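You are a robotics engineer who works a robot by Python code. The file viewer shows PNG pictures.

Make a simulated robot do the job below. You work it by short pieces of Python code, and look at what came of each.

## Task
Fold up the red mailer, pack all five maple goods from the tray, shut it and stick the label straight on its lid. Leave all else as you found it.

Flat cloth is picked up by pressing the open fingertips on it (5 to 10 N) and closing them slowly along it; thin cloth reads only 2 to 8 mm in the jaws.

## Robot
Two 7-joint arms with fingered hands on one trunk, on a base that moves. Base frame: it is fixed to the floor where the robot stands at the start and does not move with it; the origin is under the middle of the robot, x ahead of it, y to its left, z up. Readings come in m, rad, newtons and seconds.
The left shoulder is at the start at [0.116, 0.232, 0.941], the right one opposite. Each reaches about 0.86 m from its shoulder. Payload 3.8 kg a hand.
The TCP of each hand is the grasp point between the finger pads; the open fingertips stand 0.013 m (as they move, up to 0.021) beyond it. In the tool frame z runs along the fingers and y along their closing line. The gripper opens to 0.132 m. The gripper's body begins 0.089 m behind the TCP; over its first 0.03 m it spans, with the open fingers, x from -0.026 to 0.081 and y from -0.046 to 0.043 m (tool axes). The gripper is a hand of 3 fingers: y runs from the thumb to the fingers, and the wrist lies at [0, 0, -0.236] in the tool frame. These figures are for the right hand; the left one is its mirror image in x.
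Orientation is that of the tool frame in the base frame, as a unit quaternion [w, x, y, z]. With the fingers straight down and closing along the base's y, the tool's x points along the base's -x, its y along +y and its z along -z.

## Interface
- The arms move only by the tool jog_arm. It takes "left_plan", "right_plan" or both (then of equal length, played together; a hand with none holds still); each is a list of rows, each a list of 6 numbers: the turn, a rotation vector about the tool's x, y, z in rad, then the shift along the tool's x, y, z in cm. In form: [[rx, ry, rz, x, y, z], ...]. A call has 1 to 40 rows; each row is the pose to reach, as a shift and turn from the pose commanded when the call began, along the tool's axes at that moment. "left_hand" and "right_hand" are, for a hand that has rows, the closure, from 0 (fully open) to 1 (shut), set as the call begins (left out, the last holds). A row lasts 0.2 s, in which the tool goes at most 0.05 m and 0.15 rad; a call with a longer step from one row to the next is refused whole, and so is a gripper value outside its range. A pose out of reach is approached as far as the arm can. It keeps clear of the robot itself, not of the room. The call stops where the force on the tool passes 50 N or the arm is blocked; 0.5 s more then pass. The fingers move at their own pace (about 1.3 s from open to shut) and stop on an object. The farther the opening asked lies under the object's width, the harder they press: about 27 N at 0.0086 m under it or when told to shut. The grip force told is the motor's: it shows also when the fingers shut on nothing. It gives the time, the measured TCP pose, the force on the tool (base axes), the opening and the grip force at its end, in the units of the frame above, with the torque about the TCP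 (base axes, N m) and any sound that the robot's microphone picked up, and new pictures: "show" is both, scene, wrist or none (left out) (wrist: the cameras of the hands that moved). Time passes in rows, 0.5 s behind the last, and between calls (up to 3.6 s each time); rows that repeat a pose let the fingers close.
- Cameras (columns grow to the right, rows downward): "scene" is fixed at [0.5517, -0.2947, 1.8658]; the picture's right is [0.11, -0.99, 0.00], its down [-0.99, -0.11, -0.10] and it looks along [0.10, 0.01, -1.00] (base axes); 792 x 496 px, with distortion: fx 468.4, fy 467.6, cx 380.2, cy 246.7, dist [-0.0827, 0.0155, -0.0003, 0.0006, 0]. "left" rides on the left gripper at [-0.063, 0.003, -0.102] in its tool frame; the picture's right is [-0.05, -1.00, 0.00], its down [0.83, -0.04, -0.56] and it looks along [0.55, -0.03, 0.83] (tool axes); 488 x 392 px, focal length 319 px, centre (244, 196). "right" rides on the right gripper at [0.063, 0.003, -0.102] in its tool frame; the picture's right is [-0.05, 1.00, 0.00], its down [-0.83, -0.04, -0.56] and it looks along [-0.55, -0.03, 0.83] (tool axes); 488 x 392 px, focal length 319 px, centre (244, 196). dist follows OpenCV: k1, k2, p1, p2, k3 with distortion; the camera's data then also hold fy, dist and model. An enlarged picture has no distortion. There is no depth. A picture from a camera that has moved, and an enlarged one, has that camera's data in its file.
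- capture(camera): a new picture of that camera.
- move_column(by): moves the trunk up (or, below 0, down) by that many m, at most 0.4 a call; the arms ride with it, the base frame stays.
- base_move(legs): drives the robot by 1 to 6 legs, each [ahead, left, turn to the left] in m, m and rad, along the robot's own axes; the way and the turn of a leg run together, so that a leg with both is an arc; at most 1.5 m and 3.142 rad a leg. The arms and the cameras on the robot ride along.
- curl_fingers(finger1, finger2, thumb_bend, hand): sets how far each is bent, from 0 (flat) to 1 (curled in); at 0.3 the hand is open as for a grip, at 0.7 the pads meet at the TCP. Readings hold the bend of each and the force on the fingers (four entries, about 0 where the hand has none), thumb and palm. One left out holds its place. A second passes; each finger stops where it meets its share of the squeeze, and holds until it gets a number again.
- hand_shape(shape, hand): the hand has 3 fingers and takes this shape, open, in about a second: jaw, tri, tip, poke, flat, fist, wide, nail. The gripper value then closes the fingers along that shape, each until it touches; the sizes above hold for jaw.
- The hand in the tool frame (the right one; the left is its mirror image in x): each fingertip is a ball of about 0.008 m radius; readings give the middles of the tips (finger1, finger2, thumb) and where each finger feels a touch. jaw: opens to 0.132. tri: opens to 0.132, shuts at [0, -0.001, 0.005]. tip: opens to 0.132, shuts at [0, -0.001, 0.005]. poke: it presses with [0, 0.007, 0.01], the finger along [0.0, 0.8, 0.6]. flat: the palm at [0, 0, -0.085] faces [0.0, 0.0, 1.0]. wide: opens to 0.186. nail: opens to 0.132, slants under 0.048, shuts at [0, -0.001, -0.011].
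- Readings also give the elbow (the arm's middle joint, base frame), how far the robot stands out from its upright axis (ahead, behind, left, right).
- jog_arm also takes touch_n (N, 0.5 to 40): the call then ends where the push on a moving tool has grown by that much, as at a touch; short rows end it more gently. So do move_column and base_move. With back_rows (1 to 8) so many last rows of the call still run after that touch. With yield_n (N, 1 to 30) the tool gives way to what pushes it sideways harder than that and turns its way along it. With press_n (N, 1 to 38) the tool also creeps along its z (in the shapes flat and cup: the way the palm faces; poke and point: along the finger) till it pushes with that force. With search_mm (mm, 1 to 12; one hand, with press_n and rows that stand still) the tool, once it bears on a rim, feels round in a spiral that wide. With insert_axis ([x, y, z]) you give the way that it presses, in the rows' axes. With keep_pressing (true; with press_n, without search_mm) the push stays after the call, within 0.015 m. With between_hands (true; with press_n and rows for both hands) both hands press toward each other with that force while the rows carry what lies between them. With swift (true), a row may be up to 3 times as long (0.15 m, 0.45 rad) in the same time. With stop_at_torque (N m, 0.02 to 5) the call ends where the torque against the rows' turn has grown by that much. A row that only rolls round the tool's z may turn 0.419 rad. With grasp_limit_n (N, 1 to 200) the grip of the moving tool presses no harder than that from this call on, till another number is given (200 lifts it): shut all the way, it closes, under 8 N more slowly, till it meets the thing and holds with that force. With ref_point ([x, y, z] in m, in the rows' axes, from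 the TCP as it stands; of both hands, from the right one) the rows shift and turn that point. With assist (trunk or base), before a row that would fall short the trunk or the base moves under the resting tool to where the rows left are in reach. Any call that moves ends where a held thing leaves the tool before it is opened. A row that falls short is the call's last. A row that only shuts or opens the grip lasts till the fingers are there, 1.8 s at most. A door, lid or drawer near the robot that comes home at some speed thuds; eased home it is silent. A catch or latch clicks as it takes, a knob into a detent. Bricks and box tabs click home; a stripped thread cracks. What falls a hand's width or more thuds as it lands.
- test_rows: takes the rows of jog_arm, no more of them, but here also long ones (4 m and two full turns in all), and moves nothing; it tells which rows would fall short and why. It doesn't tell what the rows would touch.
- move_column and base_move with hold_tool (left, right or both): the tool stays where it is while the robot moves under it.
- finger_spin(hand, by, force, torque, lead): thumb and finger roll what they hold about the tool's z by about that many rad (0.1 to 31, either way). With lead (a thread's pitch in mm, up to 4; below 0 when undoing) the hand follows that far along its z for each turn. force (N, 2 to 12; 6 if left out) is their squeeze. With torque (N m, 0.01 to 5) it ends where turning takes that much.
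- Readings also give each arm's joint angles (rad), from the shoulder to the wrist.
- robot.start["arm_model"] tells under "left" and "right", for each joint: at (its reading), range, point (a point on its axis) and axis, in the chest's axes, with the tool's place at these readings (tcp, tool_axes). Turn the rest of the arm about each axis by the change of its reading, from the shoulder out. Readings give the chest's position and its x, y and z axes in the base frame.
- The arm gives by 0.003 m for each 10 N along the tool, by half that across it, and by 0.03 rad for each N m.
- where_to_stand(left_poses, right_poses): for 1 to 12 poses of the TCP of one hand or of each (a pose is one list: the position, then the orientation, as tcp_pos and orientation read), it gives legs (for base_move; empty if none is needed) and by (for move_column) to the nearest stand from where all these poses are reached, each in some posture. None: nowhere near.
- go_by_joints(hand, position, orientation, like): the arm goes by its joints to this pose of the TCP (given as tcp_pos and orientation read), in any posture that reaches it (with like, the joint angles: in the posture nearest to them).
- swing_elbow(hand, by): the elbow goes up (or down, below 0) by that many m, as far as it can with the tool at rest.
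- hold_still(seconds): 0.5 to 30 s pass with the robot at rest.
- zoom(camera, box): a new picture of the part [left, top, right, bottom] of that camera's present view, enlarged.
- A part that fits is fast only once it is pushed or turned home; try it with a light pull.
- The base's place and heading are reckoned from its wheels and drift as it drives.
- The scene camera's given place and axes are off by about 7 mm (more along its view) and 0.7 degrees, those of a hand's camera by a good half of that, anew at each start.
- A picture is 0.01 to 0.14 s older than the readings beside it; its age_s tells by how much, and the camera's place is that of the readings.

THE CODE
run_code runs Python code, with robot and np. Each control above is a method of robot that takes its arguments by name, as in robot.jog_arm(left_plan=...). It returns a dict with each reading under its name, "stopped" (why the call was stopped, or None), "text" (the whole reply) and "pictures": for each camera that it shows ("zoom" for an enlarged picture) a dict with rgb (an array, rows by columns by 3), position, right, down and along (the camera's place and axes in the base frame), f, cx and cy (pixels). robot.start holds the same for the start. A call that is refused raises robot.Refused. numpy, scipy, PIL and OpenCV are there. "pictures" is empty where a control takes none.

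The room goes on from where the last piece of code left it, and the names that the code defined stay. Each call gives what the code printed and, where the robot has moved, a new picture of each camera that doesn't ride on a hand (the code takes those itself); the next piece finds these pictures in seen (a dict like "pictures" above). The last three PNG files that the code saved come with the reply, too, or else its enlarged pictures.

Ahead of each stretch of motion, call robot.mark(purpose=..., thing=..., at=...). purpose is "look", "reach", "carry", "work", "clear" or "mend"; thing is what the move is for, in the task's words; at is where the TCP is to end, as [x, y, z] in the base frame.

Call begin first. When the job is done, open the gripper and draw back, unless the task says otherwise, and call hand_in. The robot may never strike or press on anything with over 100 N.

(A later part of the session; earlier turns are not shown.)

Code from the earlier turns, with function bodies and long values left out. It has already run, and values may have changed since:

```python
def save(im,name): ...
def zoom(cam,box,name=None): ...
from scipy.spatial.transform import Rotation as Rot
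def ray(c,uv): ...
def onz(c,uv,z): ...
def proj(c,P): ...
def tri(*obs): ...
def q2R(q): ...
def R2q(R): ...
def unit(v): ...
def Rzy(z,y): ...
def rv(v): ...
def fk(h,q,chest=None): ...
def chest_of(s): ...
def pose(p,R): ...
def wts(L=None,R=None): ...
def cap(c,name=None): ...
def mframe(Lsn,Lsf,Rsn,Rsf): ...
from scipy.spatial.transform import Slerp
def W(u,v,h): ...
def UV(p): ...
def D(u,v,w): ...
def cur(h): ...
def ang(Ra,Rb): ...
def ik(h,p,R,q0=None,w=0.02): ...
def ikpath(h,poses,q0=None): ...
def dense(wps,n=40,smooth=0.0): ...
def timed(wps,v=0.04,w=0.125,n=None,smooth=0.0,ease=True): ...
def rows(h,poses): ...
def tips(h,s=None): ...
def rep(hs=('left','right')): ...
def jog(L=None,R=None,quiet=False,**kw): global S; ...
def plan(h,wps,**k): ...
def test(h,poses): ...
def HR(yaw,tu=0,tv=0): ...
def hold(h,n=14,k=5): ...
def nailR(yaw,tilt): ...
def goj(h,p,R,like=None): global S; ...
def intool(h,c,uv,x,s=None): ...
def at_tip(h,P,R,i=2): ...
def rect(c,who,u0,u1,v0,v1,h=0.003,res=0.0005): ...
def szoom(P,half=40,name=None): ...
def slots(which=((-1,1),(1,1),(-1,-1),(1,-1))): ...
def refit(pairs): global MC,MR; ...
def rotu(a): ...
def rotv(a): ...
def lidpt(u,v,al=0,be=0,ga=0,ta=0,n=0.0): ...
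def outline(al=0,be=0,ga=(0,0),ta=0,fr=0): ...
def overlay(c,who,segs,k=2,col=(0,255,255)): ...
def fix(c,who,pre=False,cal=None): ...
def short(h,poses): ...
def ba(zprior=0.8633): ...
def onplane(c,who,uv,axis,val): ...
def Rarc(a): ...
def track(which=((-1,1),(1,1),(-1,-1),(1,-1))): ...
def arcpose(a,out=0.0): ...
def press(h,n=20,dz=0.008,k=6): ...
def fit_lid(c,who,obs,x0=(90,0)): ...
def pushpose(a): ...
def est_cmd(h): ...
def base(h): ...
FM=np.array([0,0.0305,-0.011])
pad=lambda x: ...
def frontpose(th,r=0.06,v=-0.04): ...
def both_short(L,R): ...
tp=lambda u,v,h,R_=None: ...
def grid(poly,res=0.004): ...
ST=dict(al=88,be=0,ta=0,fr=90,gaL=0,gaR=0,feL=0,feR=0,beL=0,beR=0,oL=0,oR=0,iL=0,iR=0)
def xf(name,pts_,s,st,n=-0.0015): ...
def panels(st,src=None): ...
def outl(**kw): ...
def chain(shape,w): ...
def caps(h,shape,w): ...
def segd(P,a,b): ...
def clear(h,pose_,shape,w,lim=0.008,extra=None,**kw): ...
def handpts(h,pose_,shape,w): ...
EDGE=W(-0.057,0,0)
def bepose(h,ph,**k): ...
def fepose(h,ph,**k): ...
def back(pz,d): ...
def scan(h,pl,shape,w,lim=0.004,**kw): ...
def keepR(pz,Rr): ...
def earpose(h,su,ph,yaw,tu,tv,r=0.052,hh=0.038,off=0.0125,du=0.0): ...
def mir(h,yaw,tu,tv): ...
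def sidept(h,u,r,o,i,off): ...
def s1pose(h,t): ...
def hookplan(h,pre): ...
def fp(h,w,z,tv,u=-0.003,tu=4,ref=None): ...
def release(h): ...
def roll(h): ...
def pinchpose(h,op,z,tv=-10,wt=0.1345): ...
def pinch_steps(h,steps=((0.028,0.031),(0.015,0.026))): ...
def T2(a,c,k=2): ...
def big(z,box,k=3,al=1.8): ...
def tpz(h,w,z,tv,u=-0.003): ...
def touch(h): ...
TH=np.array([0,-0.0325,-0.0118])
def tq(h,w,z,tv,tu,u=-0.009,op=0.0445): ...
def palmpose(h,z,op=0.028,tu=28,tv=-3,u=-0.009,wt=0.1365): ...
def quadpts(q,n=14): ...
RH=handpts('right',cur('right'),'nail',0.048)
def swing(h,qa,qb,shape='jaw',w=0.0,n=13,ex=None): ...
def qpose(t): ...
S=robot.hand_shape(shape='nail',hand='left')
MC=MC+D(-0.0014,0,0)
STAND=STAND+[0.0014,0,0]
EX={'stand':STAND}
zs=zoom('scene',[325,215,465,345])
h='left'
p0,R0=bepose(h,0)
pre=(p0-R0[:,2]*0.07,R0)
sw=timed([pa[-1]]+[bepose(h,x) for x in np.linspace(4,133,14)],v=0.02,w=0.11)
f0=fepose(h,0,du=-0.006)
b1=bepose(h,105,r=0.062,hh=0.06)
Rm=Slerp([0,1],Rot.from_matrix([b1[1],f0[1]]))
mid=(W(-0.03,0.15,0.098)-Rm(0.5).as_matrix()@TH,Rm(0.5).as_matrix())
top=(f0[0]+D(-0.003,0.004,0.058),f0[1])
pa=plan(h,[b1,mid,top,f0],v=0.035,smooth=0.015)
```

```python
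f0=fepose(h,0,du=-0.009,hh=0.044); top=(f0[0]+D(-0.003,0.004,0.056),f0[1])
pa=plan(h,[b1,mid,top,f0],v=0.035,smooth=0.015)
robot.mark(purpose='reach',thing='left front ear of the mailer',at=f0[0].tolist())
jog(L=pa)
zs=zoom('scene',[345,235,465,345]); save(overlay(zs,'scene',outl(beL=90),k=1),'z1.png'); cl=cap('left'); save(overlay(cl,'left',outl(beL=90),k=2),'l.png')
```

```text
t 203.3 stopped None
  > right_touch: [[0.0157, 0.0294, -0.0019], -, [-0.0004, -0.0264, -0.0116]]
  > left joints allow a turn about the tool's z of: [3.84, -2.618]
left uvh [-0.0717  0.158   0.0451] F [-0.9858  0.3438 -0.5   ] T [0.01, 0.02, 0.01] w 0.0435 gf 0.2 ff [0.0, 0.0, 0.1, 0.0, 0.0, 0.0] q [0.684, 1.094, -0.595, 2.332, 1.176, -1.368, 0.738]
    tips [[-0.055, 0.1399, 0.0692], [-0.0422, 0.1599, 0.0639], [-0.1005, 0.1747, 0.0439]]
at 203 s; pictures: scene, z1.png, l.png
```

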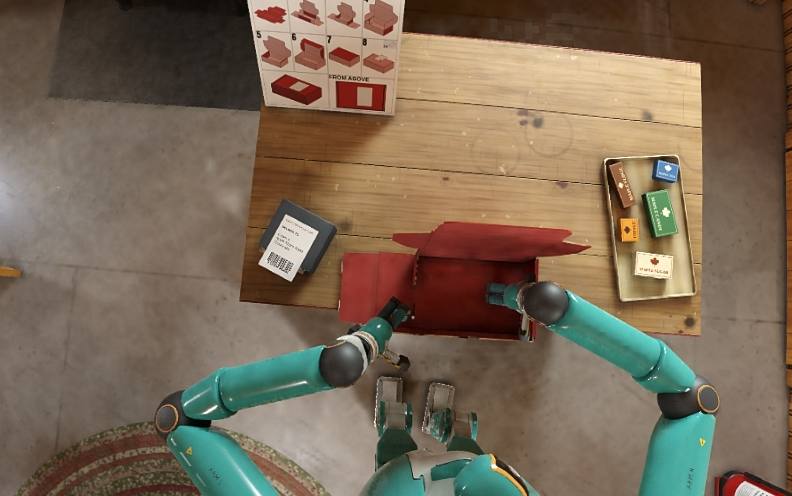

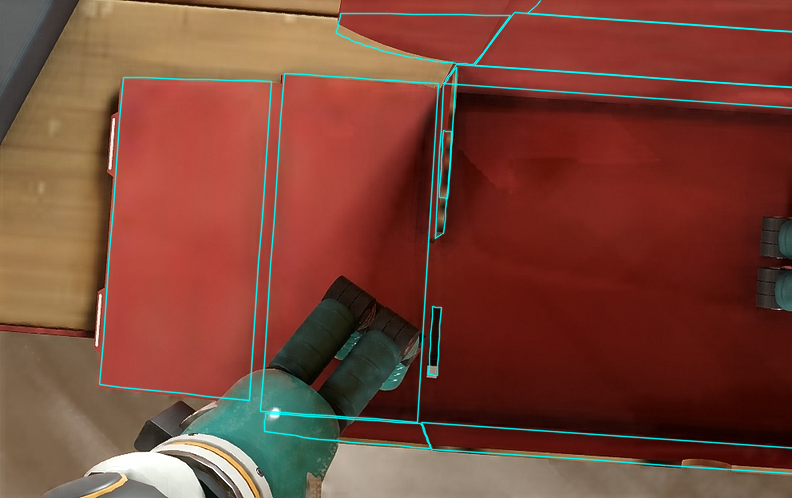

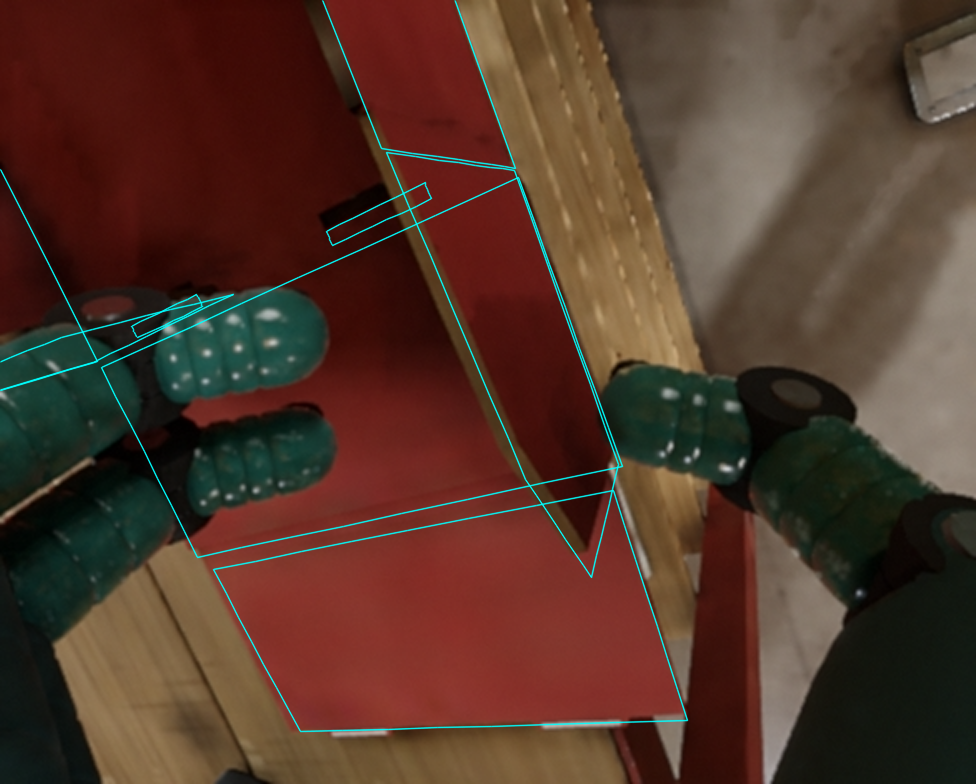

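```python
ST.update(beL=90)
sw=plan(h,[fepose(h,x,hh=0.044,du=-0.003) for x in np.linspace(2,136,14)],v=0.02,w=0.11)
print(len(sw),short(h,sw))
robot.mark(purpose='work',thing='left front ear of the mailer (fold it in)',at=sw[-1][0].tolist())
jog(L=sw); rep(('right',))
zs=zoom('scene',[345,205,505,345]); save(overlay(zs,'scene',outl(feL=135),k=1),'z1.png'); cl=cap('left'); save(overlay(cl,'left',outl(feL=135),k=2),'l.png')
```

```text
12 False
t 206.2 stopped None
  > left_touch: [-, -, [-0.0048, -0.0263, -0.0026]]
  > right_touch: [[0.0159, 0.0287, -0.0019], -, [-0.0002, -0.026, -0.0111]]
  > left joints allow a turn about the tool's z of: [2.793, -3.491]
left uvh [-0.0372  0.0574  0.0462] F [0.6391 0.8727 0.8   ] T [0.02, 0.03, 0.0] w 0.0437 gf 0.0 ff [0.0, 0.0, 0.0, 0.1, 1.1, 0.0] q [1.03, 0.834, -0.855, 2.044, 1.246, -1.401, -0.253]
    tips [[-0.0511, 0.0335, 0.0667], [-0.0269, 0.033, 0.0692], [-0.0371, 0.0915, 0.0449]]
t 206.2 stopped None
  > left_touch: [-, -, [-0.0048, -0.0263, -0.0026]]
  > right_touch: [[0.0159, 0.0287, -0.0019], -, [-0.0002, -0.026, -0.0111]]
  > left joints allow a turn about the tool's z of: [2.793, -3.491]
right uvh [ 0.0101 -0.1033  0.004 ] F [-1.9626 -5.9193 19.9   ] T [0.57, 0.32, 0.12] w 0.0497 gf 0.0 ff [19.3, 0.0, 0.0, 0.0, 0.7, 0.0] q [1.248, 0.648, -1.079, 1.667, 1.169, -1.676, -0.433]
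    tips [[-0.0028, -0.0695, 0.0099], [0.0217, -0.0704, 0.0126], [0.0093, -0.1369, 0.0157]]
at 206 s; pictures: scene, z1.png, l.png
```

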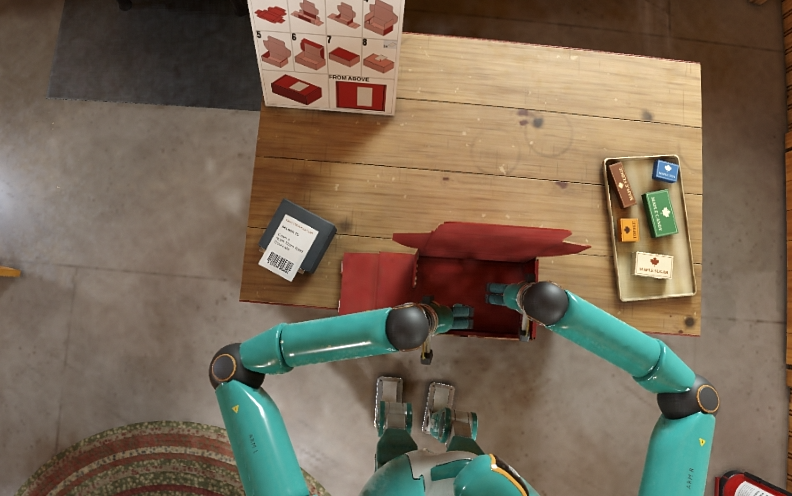

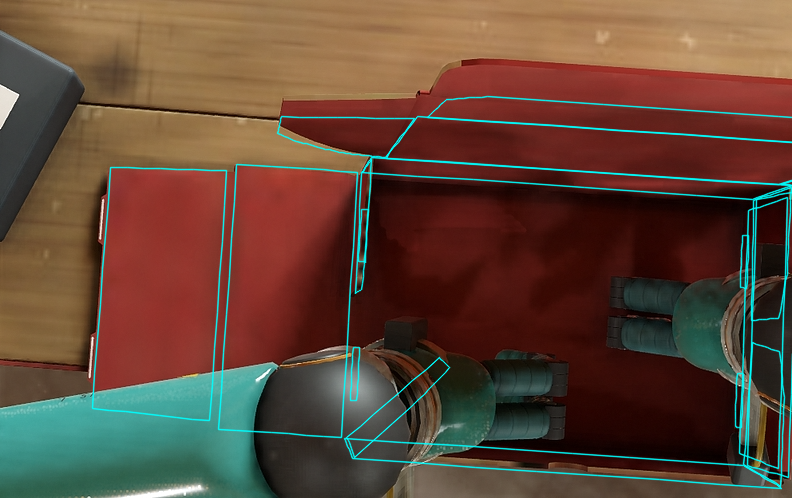

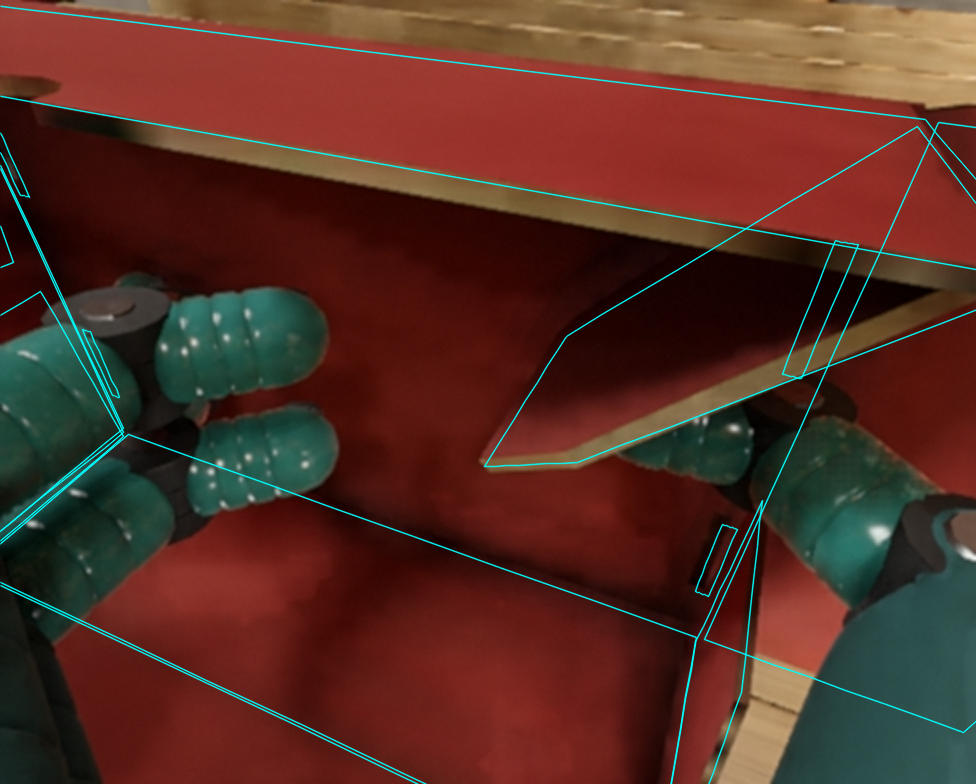

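```python
ST.update(feL=90,fr=87,al=86)
def s1L(t):
    (p,R),o,i=s1pose(h,t); return (p+D(0.003*np.interp(t,[0,40],[1,0]),0,0),R),o,i
Rh=s1pose(h,0)[0][1]; tt=lambda u,v,z:(W(u,v,z)-Rh@TH,Rh)
b1=fepose(h,100,hh=0.062,du=-0.003)
pa=plan(h,[b1,tt(-0.05,0.19,0.08),tt(-0.075,0.30,0.05),tt(-0.074,0.297,-0.0115),tt(-0.0695,0.2575,-0.0115)],v=0.03,smooth=0.012)
print(len(pa),short(h,pa)); scan(h,pa,'nail',0.044,lim=0.006,extra=EX)
print(UV(EDGE), [ (v_,round(UV(EDGE+np.array([-np.sin(np.radians(2)),np.cos(np.radians(2)),0])*v_)[0],4)) for v_ in (0,0.26)])
for t in (0,10,20,40,70,100,130,160):
    pz,o,i=s1L(t); print(t,clear(h,pz,'nail',0.044,lim=0.005,extra=dict(EX,rhand=RH),oL=o,iL=i))
```

```text
13 False
 row 0 {'feL': (-0.0101, 'thm')}
 row 1 {'feL': (-0.0092, 'thd')}
 row 11 {'innerL': (0.0026, 'thd')}
 row 12 {'innerL': (0.0024, 'thd')}
[-0.0567  0.0002  0.    ] [(0, np.float64(-0.0567)), (0.26, np.float64(-0.0543))]
0 {'innerL': (-0.0003, 'thd')}
10 {'innerL': (-0.0005, 'thd')}
20 {'innerL': (-0.0007, 'thd')}
40 {'innerL': (-0.0013, 'thd')}
70 {'innerL': (-0.0016, 'thd')}
100 {'innerL': (-0.0015, 'thd')}
130 {'innerL': (-0.0002, 'thd')}
160 {'innerL': (0.0012, 'thd')}
at 206 s; pictures: scene
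```

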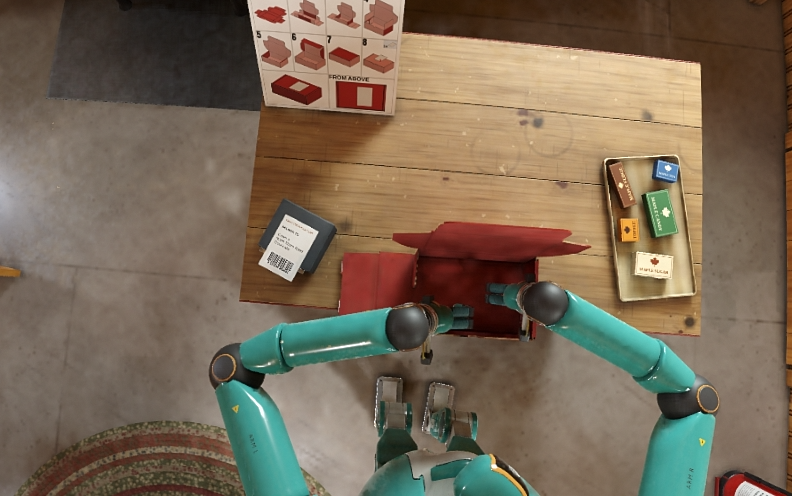

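```python
robot.mark(purpose='reach',thing='left side flap of the mailer',at=pa[-1][0].tolist())
jog(L=pa)
zs=zoom('scene',[325,235,465,345]); save(overlay(zs,'scene',outl(),k=1),'z1.png'); cl=cap('left'); save(overlay(cl,'left',outl(),k=2),'l.png')
```

```text
t 209.3 stopped None
  > right_touch: [[0.0152, 0.03, -0.0018], -, [0.0, -0.0261, -0.0115]]
  > left joints allow a turn about the tool's z of: [2.443, -3.491]
left uvh [-0.0603  0.226  -0.0045] F [0.1307 0.6949 0.    ] T [0.04, -0.03, 0.01] w 0.0434 gf 0.1 ff [0.0, 0.0, 0.0, 0.0, 0.0, 0.0] q [0.469, 1.267, -0.539, 2.098, 1.489, -1.058, -0.532]
    tips [[-0.0666, 0.2036, 0.0209], [-0.0429, 0.2089, 0.0207], [-0.0691, 0.258, -0.0106]]
at 209 s; pictures: scene, z1.png, l.png
```

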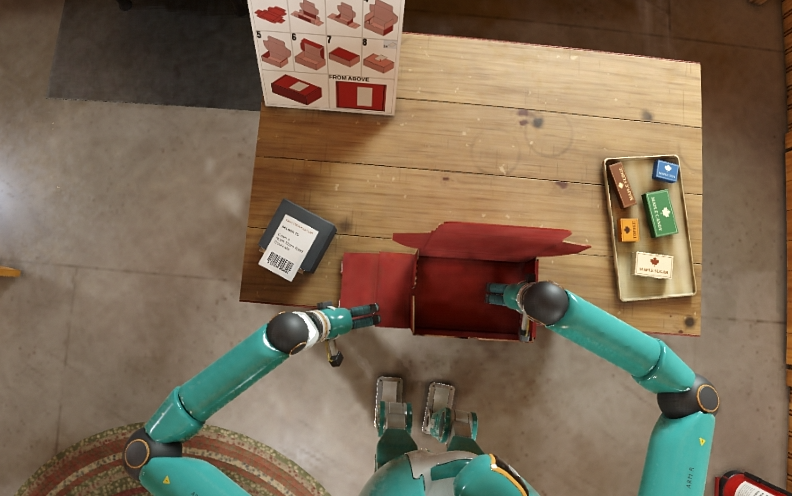

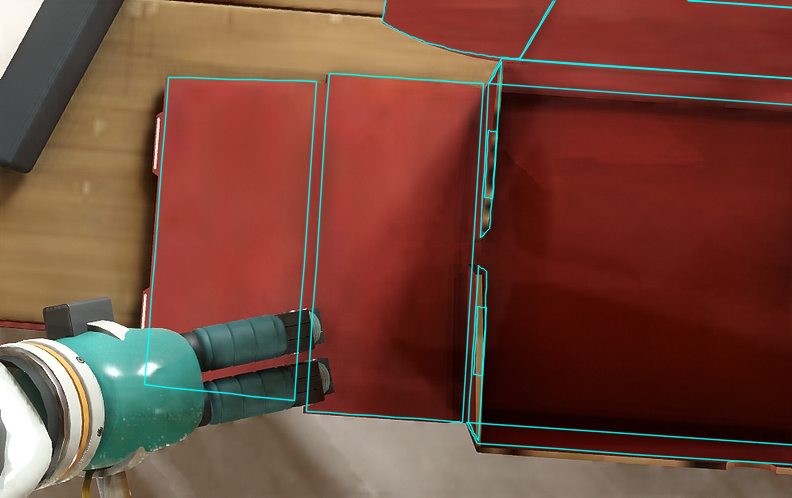

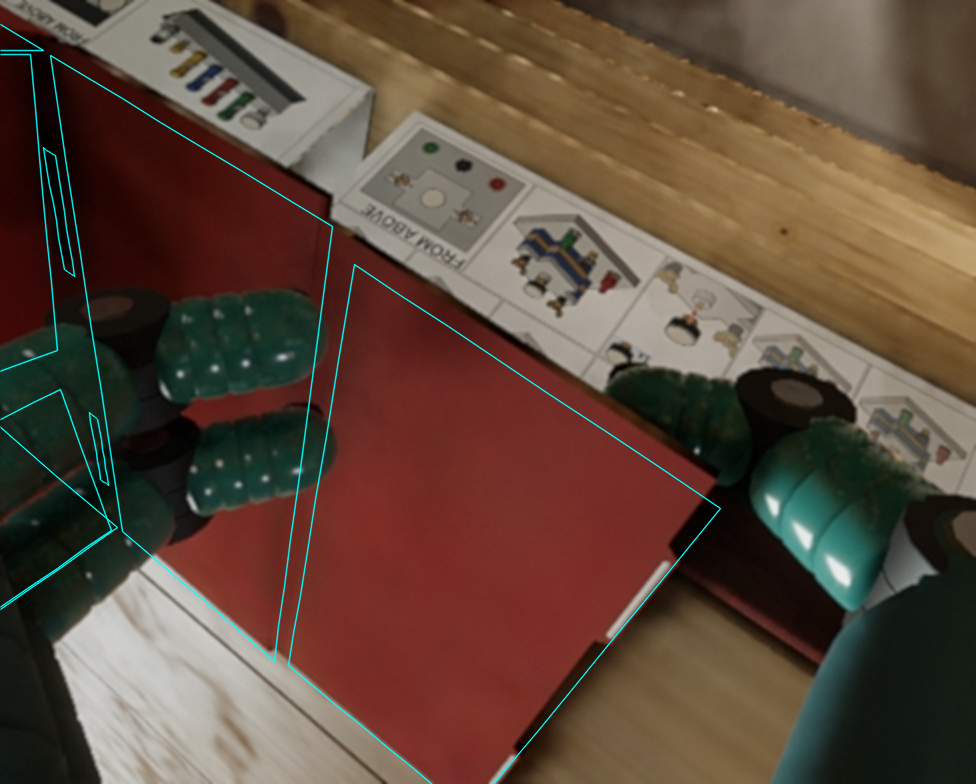

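```python
sw=plan(h,[s1L(t)[0] for t in [0,3,6,10,15,20,30,40,50,60,70,80,90,100,110,120,130,140,150,160]],v=0.018,w=0.1)
print(len(sw),short(h,sw))
robot.mark(purpose='work',thing='left side wall of the mailer (raise it)',at=sw[-1][0].tolist())
jog(L=sw); rep(('right',))
st=dict(oL=90,iL=70)
zs=zoom('scene',[345,235,485,345]); save(overlay(zs,'scene',outl(**st),k=1),'z1.png'); cl=cap('left'); save(overlay(cl,'left',outl(**st),k=2),'l.png')
```

```text
18 False
t 213.4 stopped None
  > left_touch: [-, -, [-0.0051, -0.0254, -0.0042]]
  > right_touch: [[0.0164, 0.0291, -0.0022], -, [-0.0002, -0.0261, -0.0114]]
  > left joints allow a turn about the tool's z of: [2.793, -3.142]
left uvh [-0.0254  0.0389  0.1086] F [1.1474 1.0505 1.6   ] T [0.06, 0.03, -0.01] w 0.0436 gf 0.0 ff [0.1, 0.0, 0.1, 0.0, 1.8, 0.0] q [1.337, 0.705, -0.923, 1.925, 1.347, -1.691, -0.113]
    tips [[-0.0387, 0.0106, 0.1229], [-0.0145, 0.01, 0.1251], [-0.0261, 0.0712, 0.1149]]
t 213.4 stopped None
  > left_touch: [-, -, [-0.0051, -0.0254, -0.0042]]
  > right_touch: [[0.0164, 0.0291, -0.0022], -, [-0.0002, -0.0261, -0.0114]]
  > left joints allow a turn about the tool's z of: [2.793, -3.142]
right uvh [ 0.0102 -0.1029  0.0039] F [-2.0229 -5.0158 21.2   ] T [0.57, 0.36, 0.13] w 0.0499 gf 0.1 ff [20.6, 0.0, 0.0, 0.0, 0.8, 0.0] q [1.251, 0.649, -1.077, 1.67, 1.171, -1.677, -0.431]
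    tips [[-0.0027, -0.0691, 0.0098], [0.0218, -0.07, 0.0125], [0.0095, -0.1366, 0.0169]]
at 213 s; pictures: scene, z1.png, l.png
```

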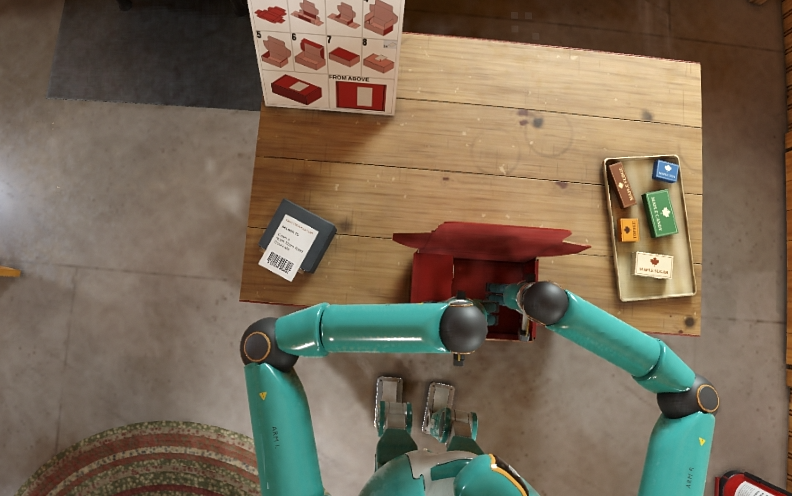

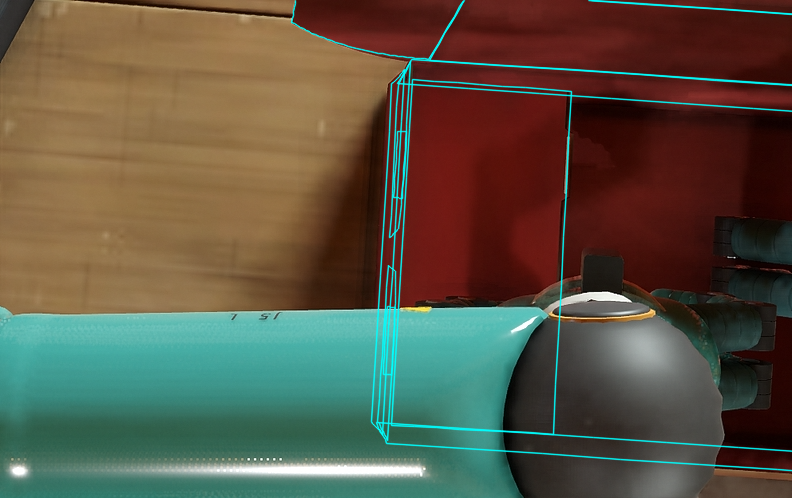

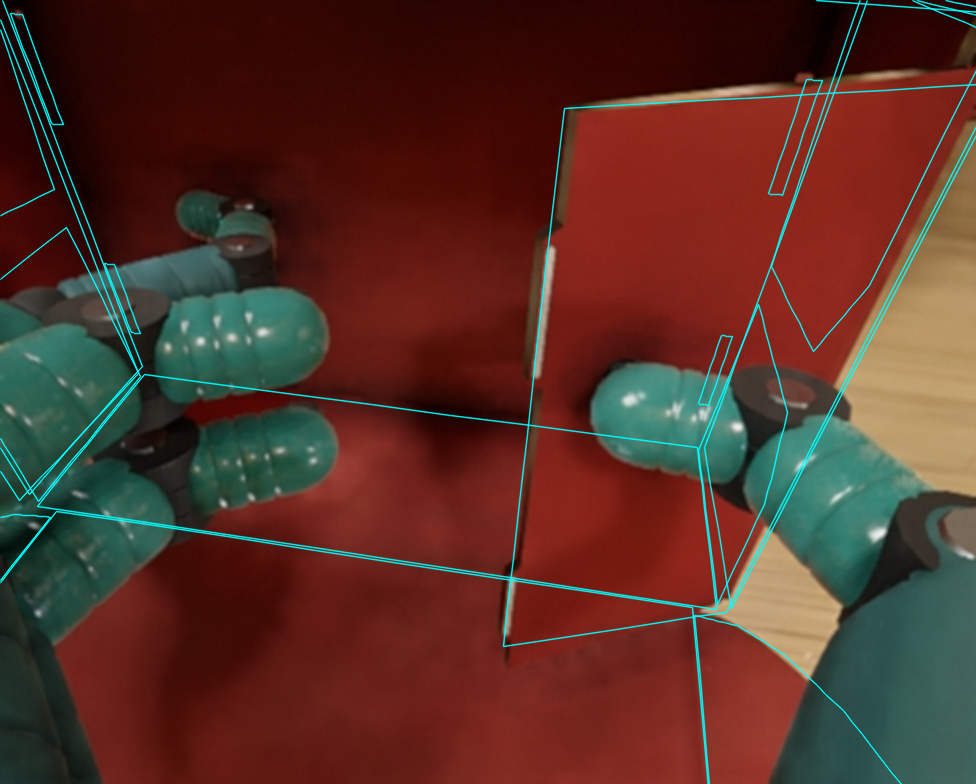

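```python
wp=[fp(h,0.10,0.142,14,u=-0.02,ref=TH),fp(h,0.16,0.145,22,u=-0.015,ref=TH),fp(h,0.155,0.170,28),fp(h,0.19,0.160,30),fp(h,0.192,0.134,30),
    fp(h,0.165,0.124,30),fp(h,0.13,0.125,30)]
wr=[fp(h,0.10,0.119,31,u=-0.005,tu=6),fp(h,0.0855,0.106,32,u=-0.006,tu=8),fp(h,0.082,0.092,30,u=-0.008,tu=11),tq(h,0.137,0.056,15,17),tq(h,0.138,0.05,3,23),tq(h,0.1385,0.047,0,27)]
pa=plan(h,wp,v=0.032,smooth=0.008,ease=False)
pr=timed([pa[-1]]+wr,v=0.016,w=0.11,smooth=0.004,ease=False)
print(len(pa),len(pr),short(h,pa+pr))
scan(h,pa[2:8],'nail',0.044,lim=0.006,extra=dict(EX,rhand=RH),oL=57,iL=47)
print('--'); scan(h,pr,'nail',0.044,lim=0.006,extra=dict(EX,rhand=RH),oL=90,iL=150)
for x in pa+pr: print(UV(x[0]+x[1]@FM).round(3),UV(x[0]+x[1]@TH).round(3))
```

```text
9 10 False
 row 0 {'innerL': (-0.0059, 'thd')}
 row 5 {'innerL': (-0.0095, 'f1d')}
--
 row 3 {'feL': (0.005, 'thd'), 'outerL': (0.0011, 'thd')}
 row 4 {'feL': (0.0038, 'thd'), 'outerL': (0.0009, 'thd')}
 row 5 {'feL': (0.0037, 'thd'), 'outerL': (0.0008, 'thd')}
 row 6 {'feL': (0.0034, 'thd'), 'outerL': (0.0007, 'thd')}
 row 7 {'feL': (0.0041, 'thd'), 'outerL': (0.0014, 'thd')}
 row 8 {'feL': (0.0044, 'thd'), 'outerL': (0.0016, 'thd')}
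 row 9 {'innerL': (0.0055, 'f1d'), 'feL': (0.005, 'thd'), 'outerL': (0.0022, 'thd')}
[-0.022  0.031  0.147] [-0.021  0.093  0.135]
[-0.019  0.06   0.16 ] [-0.018  0.12   0.143]
[-0.016  0.092  0.166] [-0.016  0.151  0.145]
[-0.011  0.123  0.169] [-0.01   0.181  0.143]
[-0.003  0.154  0.17 ] [-0.003  0.21   0.141]
[-0.003  0.185  0.161] [-0.002  0.24   0.131]
[-0.003  0.19   0.134] [-0.002  0.245  0.103]
[-0.003  0.161  0.124] [-0.002  0.216  0.093]
[-0.003  0.13   0.125] [-0.002  0.185  0.094]
[-0.004  0.115  0.122] [-0.003  0.17   0.091]
[-0.005  0.101  0.119] [-0.003  0.155  0.087]
[-0.006  0.089  0.11 ] [-0.004  0.144  0.077]
[-0.007  0.083  0.096] [-0.005  0.138  0.065]
[-0.009  0.08   0.086] [-0.006  0.137  0.06 ]
[-0.01   0.078  0.079] [-0.008  0.138  0.058]
[-0.011  0.076  0.071] [-0.009  0.137  0.056]
[-0.01   0.076  0.063] [-0.009  0.138  0.053]
[-0.01   0.075  0.054] [-0.009  0.138  0.051]
[-0.009  0.076  0.047] [-0.009  0.139  0.047]
at 213 s; pictures: scene
```

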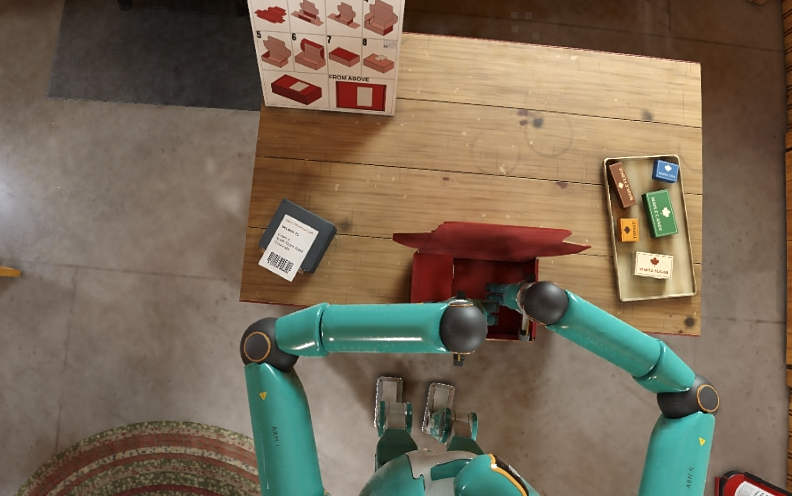

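```python
robot.mark(purpose='reach',thing='left inner wall of the mailer',at=pa[6][0].tolist())
jog(L=pa[:7])
st=dict(oL=57,iL=40)
zs=zoom('scene',[345,235,485,345]); save(overlay(zs,'scene',outl(**st),k=1),'z1.png'); cl=cap('left'); save(overlay(cl,'left',outl(**st),k=2),'l.png')
```

```text
t 215.2 stopped None
  > right_touch: [[0.0154, 0.0295, -0.0023], -, [0.0008, -0.0271, -0.0094]]
  > left joints allow a turn about the tool's z of: [2.269, -3.84]
left uvh [-0.0032  0.2121  0.1096] F [-0.5303 -0.6773  0.    ] T [-0.01, 0.02, 0.01] w 0.0436 gf 0.0 ff [0.1, 0.0, 0.1, 0.0, 0.0, 0.0] q [0.801, 1.199, -0.469, 1.927, 1.702, -1.384, -0.749]
    tips [[-0.0165, 0.1916, 0.1338], [0.0078, 0.1911, 0.1354], [-0.0037, 0.2455, 0.1045]]
at 215 s; pictures: scene, z1.png, l.png
```

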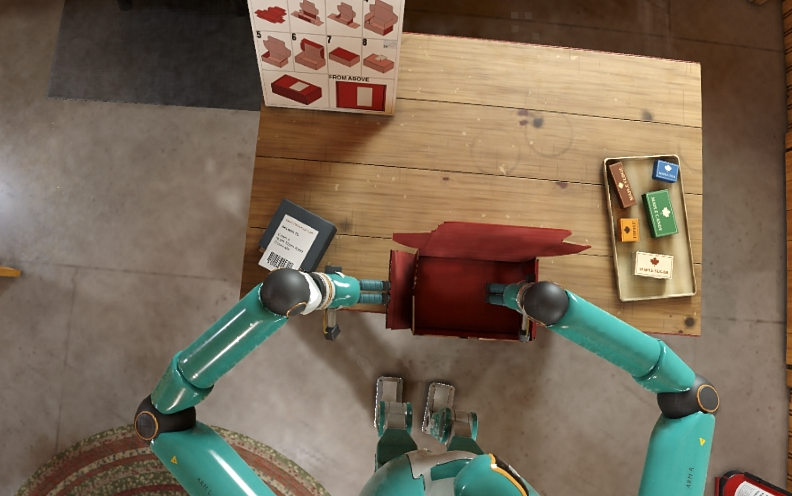

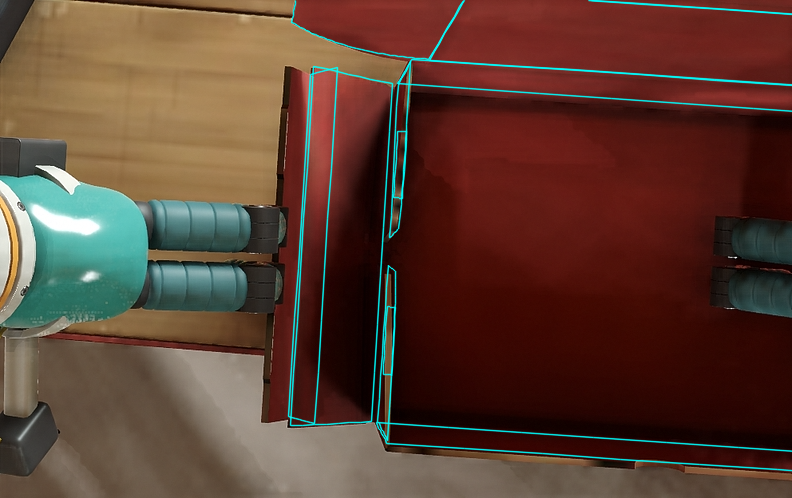

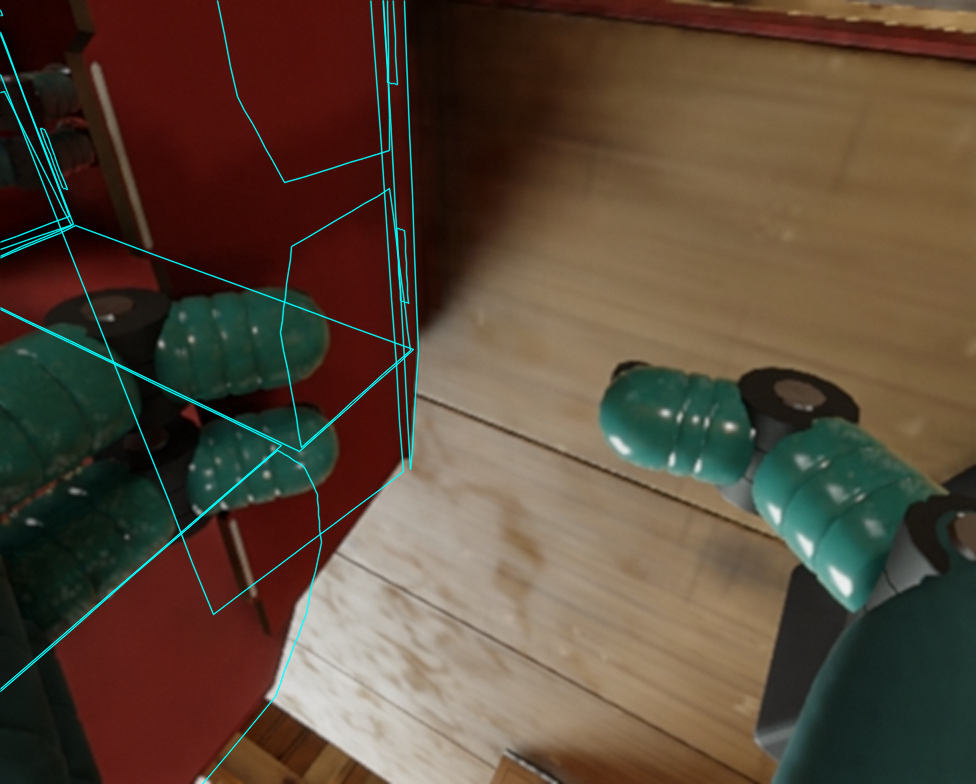

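```python
pa=plan(h,[fp(h,0.182,0.124,30),fp(h,0.16,0.123,30),fp(h,0.13,0.125,30)],v=0.022,smooth=0.006,ease=False)
pr=timed([pa[-1]]+wr,v=0.016,w=0.11,smooth=0.004,ease=False)
robot.mark(purpose='work',thing='left inner wall of the mailer (roll it in)',at=pr[-1][0].tolist())
jog(L=pa+pr); rep(('right',))
zs=zoom('scene',[345,215,485,345],'z1.png'); cl=cap('left','l.png'); zF=zoom('left',[288,50,488,230],'z2.png')
```

```text
t 218.3 stopped None
  > left_touch: [[-0.0159, 0.0288, -0.0013], -, -]
  > right_touch: [[0.0165, 0.0294, -0.0017], -, [-0.0001, -0.0265, -0.011]]
  > left joints allow a turn about the tool's z of: [4.014, -3.491]
left uvh [-0.0034  0.1061  0.0382] F [-1.8731 -1.6191  0.6   ] T [-0.03, 0.0, -0.03] w 0.0451 gf 0.1 ff [2.2, 0.0, 0.0, 0.1, 0.1, 0.0] q [1.103, 0.796, -1.037, 2.168, 0.766, -1.693, -0.086]
    tips [[-0.019, 0.074, 0.0418], [0.0022, 0.0753, 0.0538], [-0.0091, 0.1376, 0.0489]]
t 218.3 stopped None
  > left_touch: [[-0.0159, 0.0288, -0.0013], -, -]
  > right_touch: [[0.0165, 0.0294, -0.0017], -, [-0.0001, -0.0265, -0.011]]
  > left joints allow a turn about the tool's z of: [4.014, -3.491]
right uvh [ 0.0103 -0.103   0.0038] F [-2.2359 -5.3067 19.9   ] T [0.58, 0.34, 0.11] w 0.05 gf 0.0 ff [20.5, 0.1, 0.0, 0.0, 0.6, 0.0] q [1.25, 0.649, -1.077, 1.669, 1.171, -1.676, -0.433]
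    tips [[-0.0025, -0.0692, 0.0097], [0.022, -0.0702, 0.0124], [0.0092, -0.1364, 0.0164]]
at 218 s; pictures: scene, z1.png, l.png, z2.png
```

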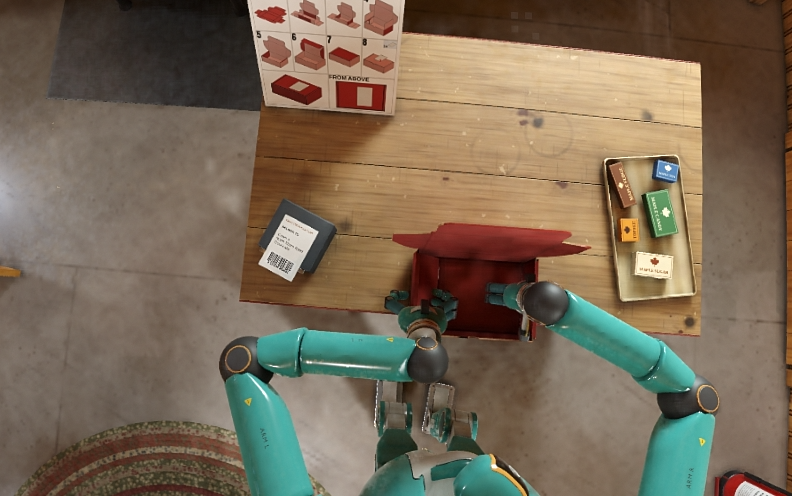

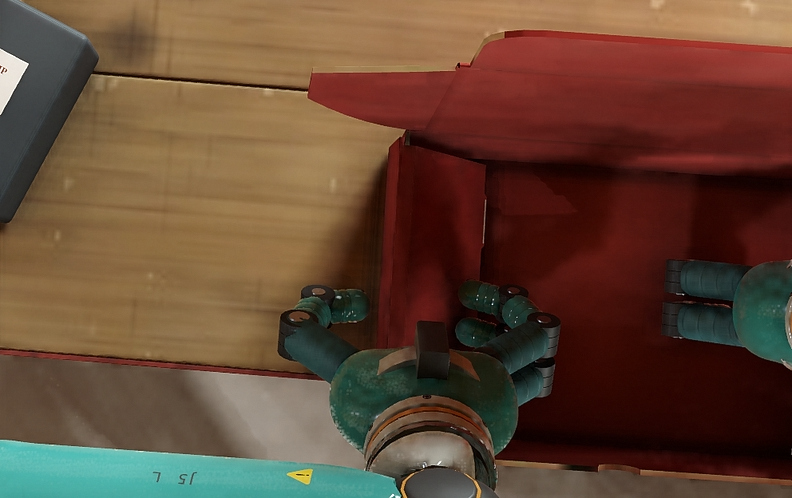

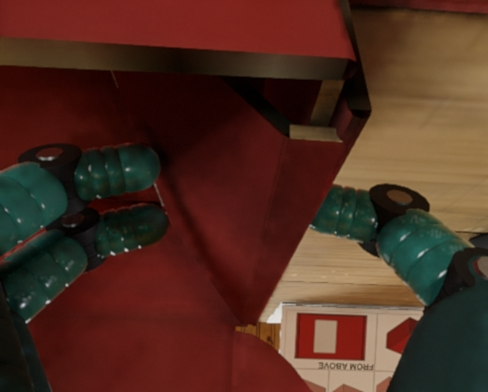

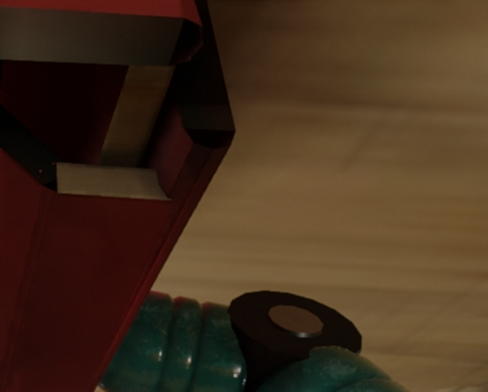

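```python
pz=palmpose(h,0.025,op=0.022,u=0.001,tu=37,tv=3,wt=0.1355)
pb=plan(h,[palmpose(h,0.040,op=0.022,u=-0.007,tu=31,tv=1,wt=0.1365),pz],v=0.008,w=0.07,smooth=0.003); print(len(pb),short(h,pb)); scan(h,pb,'nail',0.022,lim=0.004,oL=90,iL=165)
print(UV(pz[0]),UV(pz[0]+pz[1]@[0,0,-0.085]))
robot.mark(purpose='work',thing='left inner wall of the mailer (pinch it home)',at=pz[0].tolist())
jog(L=pb,left_hand=0.82,grasp_limit_n=200)
zs=zoom('scene',[385,235,485,345],'z1.png')
```

```text
5 False
 row 0 {'feL': (-0.0033, 'thd'), 'outerL': (-0.0057, 'thd')}
 row 1 {'innerL': (-0.0013, 'f1d'), 'feL': (0.0022, 'thd'), 'outerL': (-0.0004, 'thd')}
 row 2 {'innerL': (-0.0034, 'f1d'), 'feL': (0.0034, 'thd'), 'outerL': (0.0001, 'thd')}
 row 3 {'innerL': (-0.0047, 'f1d'), 'outerL': (-0.0004, 'thd')}
 row 4 {'innerL': (-0.0052, 'f1d'), 'beL': (0.0037, 'thd'), 'outerL': (-0.0008, 'palm'), 'feL': (0.0039, 'palm')}
[0.0076 0.114  0.0167] [-0.0435  0.1176  0.0845]
t 219.8 stopped None
  > left_touch: [-, [0.0068, 0.0234, -0.0026], -]
  > right_touch: [[0.0158, 0.0304, -0.0019], -, [-0.0001, -0.0248, -0.0119]]
  > left joints allow a turn about the tool's z of: [4.189, -3.665]
left uvh [0.0088 0.1122 0.0168] F [-0.8565 -1.2635  0.9   ] T [-0.02, 0.02, -0.05] w 0.0392 gf 3.0 ff [0.1, 1.6, 0.1, 0.0, 0.0, 0.0] q [1.014, 0.833, -1.119, 2.215, 0.483, -1.585, -0.045]
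    tips [[-0.0075, 0.0796, 0.0188], [0.0108, 0.0857, 0.0341], [0.002, 0.1345, 0.0253]]
at 220 s; pictures: scene, z1.png
```

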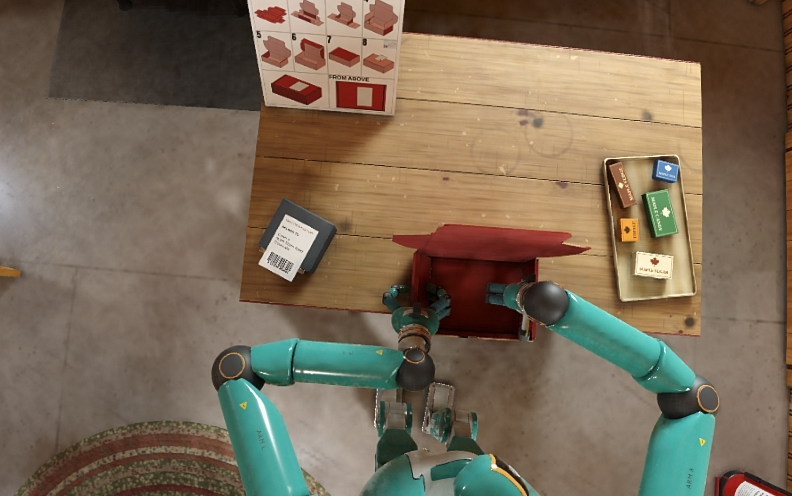

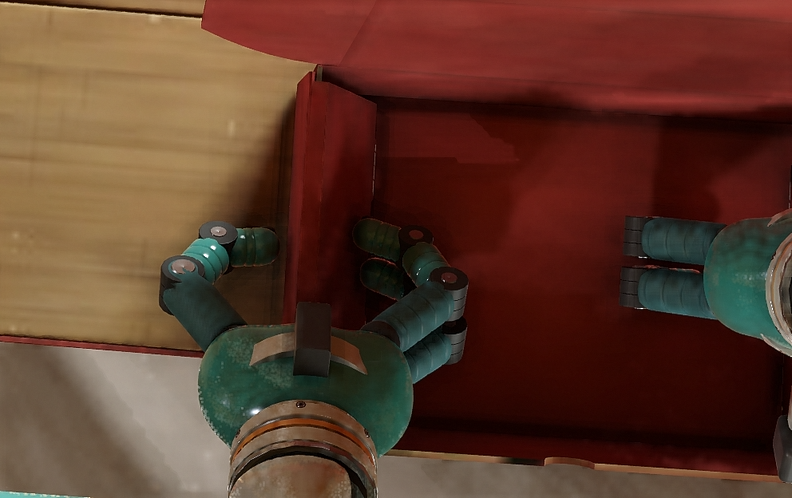

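```python
p,R=base(h); tgt=(p+D(0,0.0035,0),R)
jog(L=[(p,R)]*2+[(p+D(0,0.0018,0),R)]+[tgt]*6,left_hand=1.0)
zs=zoom('scene',[385,235,485,345],'z1.png')
```

```text
t 222.6 stopped None
  > left_mean force: [-0.78, 3.21, 3.39]
  > left_touch: [[-0.0119, 0.007, -0.0133], [0.0122, 0.0078, -0.0113], [0.0018, -0.0019, -0.0087]]
  > right_mean force: [-1.45, -5.63, 20.76]
  > right_touch: [[0.0164, 0.0295, -0.0022], -, [-0.0001, -0.0255, -0.0104]]
  > left joints allow a turn about the tool's z of: [4.189, -3.665]
left uvh [0.0077 0.1203 0.0168] F [-1.1093  4.3531  4.4   ] T [0.09, 0.01, -0.02] w 0.0104 gf 27.5 ff [4.5, 11.4, 0.0, 0.0, 20.0, 0.0] q [1.007, 0.848, -1.115, 2.224, 0.483, -1.583, -0.047]
    tips [[-0.0102, 0.108, 0.0202], [0.01, 0.1075, 0.0336], [-0.0011, 0.1289, 0.0286]]
at 223 s; pictures: scene, z1.png
```

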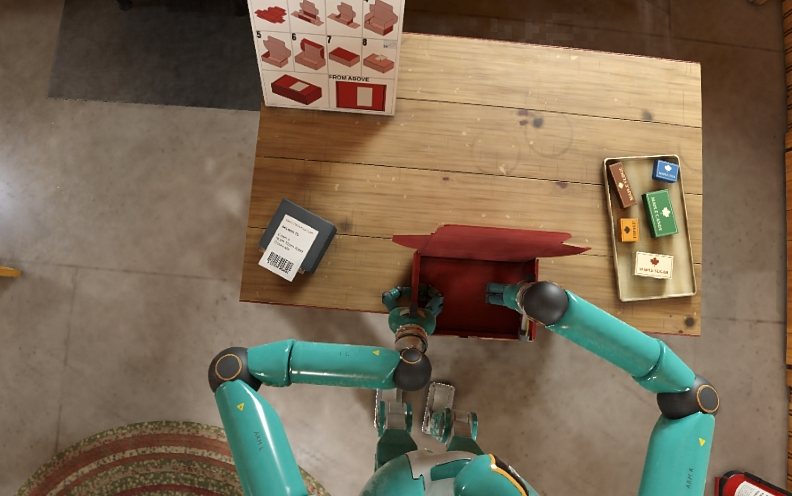

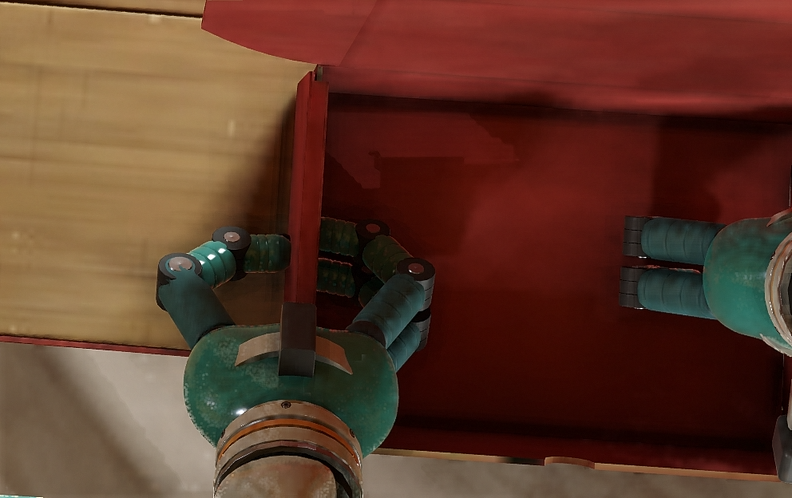

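```python
p,R=base(h); c=np.mean(tips(h),axis=0)
Rd=rv(D(0,1,0)*np.radians(-9))
tgt=(c+Rd@(p-c)+D(0,0.001,-0.0025),Rd@R); print(UV(tgt[0]+tgt[1]@[0,0,-0.085]),UV(p+R@[0,0,-0.085]))
pb=plan(h,[tgt],v=0.005,w=0.05)+[tgt]*2
robot.mark(purpose='work',thing='left inner wall of the mailer (press its tabs into the slots)',at=tgt[0].tolist())
jog(L=pb)
zs=zoom('scene',[385,235,485,345],'z1.png')
```

```text
[-0.0519  0.1221  0.0746] [-0.0435  0.1211  0.0845]
t 224.0 stopped None
  > left_mean force: [0.54, 5.87, 9.39]
  > left_touch: [[-0.0107, 0.0065, -0.0131], [0.0125, 0.0074, -0.0109], [-0.0012, -0.0023, -0.0097]]
  > right_mean force: [-1.02, -5.36, 21.57]
  > right_touch: [[0.0167, 0.0291, -0.0019], -, [0.0007, -0.0262, -0.01]]
  > left joints allow a turn about the tool's z of: [4.363, -3.316]
left uvh [0.0089 0.12   0.0192] F [1.4147 4.8424 8.7   ] T [-0.04, 1.6, -0.13] w 0.0093 gf 26.7 ff [4.7, 10.9, 0.0, 0.0, 19.7, 14.3] q [0.976, 0.848, -1.161, 2.262, 0.319, -1.583, -0.012]
    tips [[-0.0093, 0.1079, 0.0207], [0.0098, 0.1078, 0.036], [-0.0011, 0.1288, 0.0299]]
at 224 s; pictures: scene, z1.png
```

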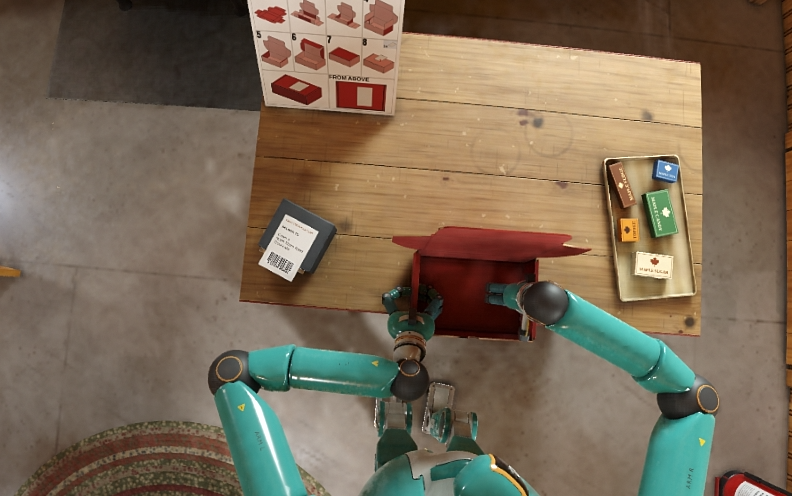

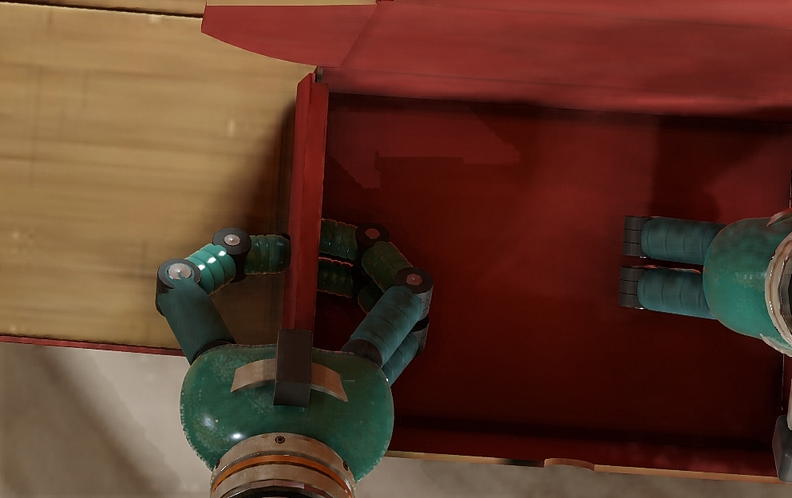

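```python
p,R=base(h); tgt=(p+D(0,0.001,-0.0055),R)
jog(L=plan(h,[tgt],v=0.002)+[tgt]*2)
zs=zoom('scene',[385,235,485,345],'z1.png')
```

```text
t 225.7 stopped None
  > left_mean force: [-0.54, 4.63, 21.34]
  > left_touch: [[-0.0108, 0.0074, -0.0124], [0.0119, 0.008, -0.0112], [-0.0022, -0.0021, -0.0074]]
  > right_mean force: [0.31, -4.57, 20.81]
  > right_touch: [[0.016, 0.0288, -0.0011], -, [-0.0004, -0.0259, -0.0107]]
  > left joints allow a turn about the tool's z of: [4.363, -3.316]
left uvh [0.0089 0.1196 0.0179] F [ 0.0807  4.1004 21.6   ] T [-0.09, 1.91, -0.14] w 0.0098 gf 27.6 ff [7.2, 10.8, 0.0, 0.1, 21.3, 18.3] q [0.974, 0.852, -1.157, 2.258, 0.326, -1.573, -0.016]
    tips [[-0.0093, 0.1075, 0.0196], [0.0099, 0.1074, 0.0347], [-0.001, 0.1284, 0.0286]]
at 226 s; pictures: scene, z1.png
```

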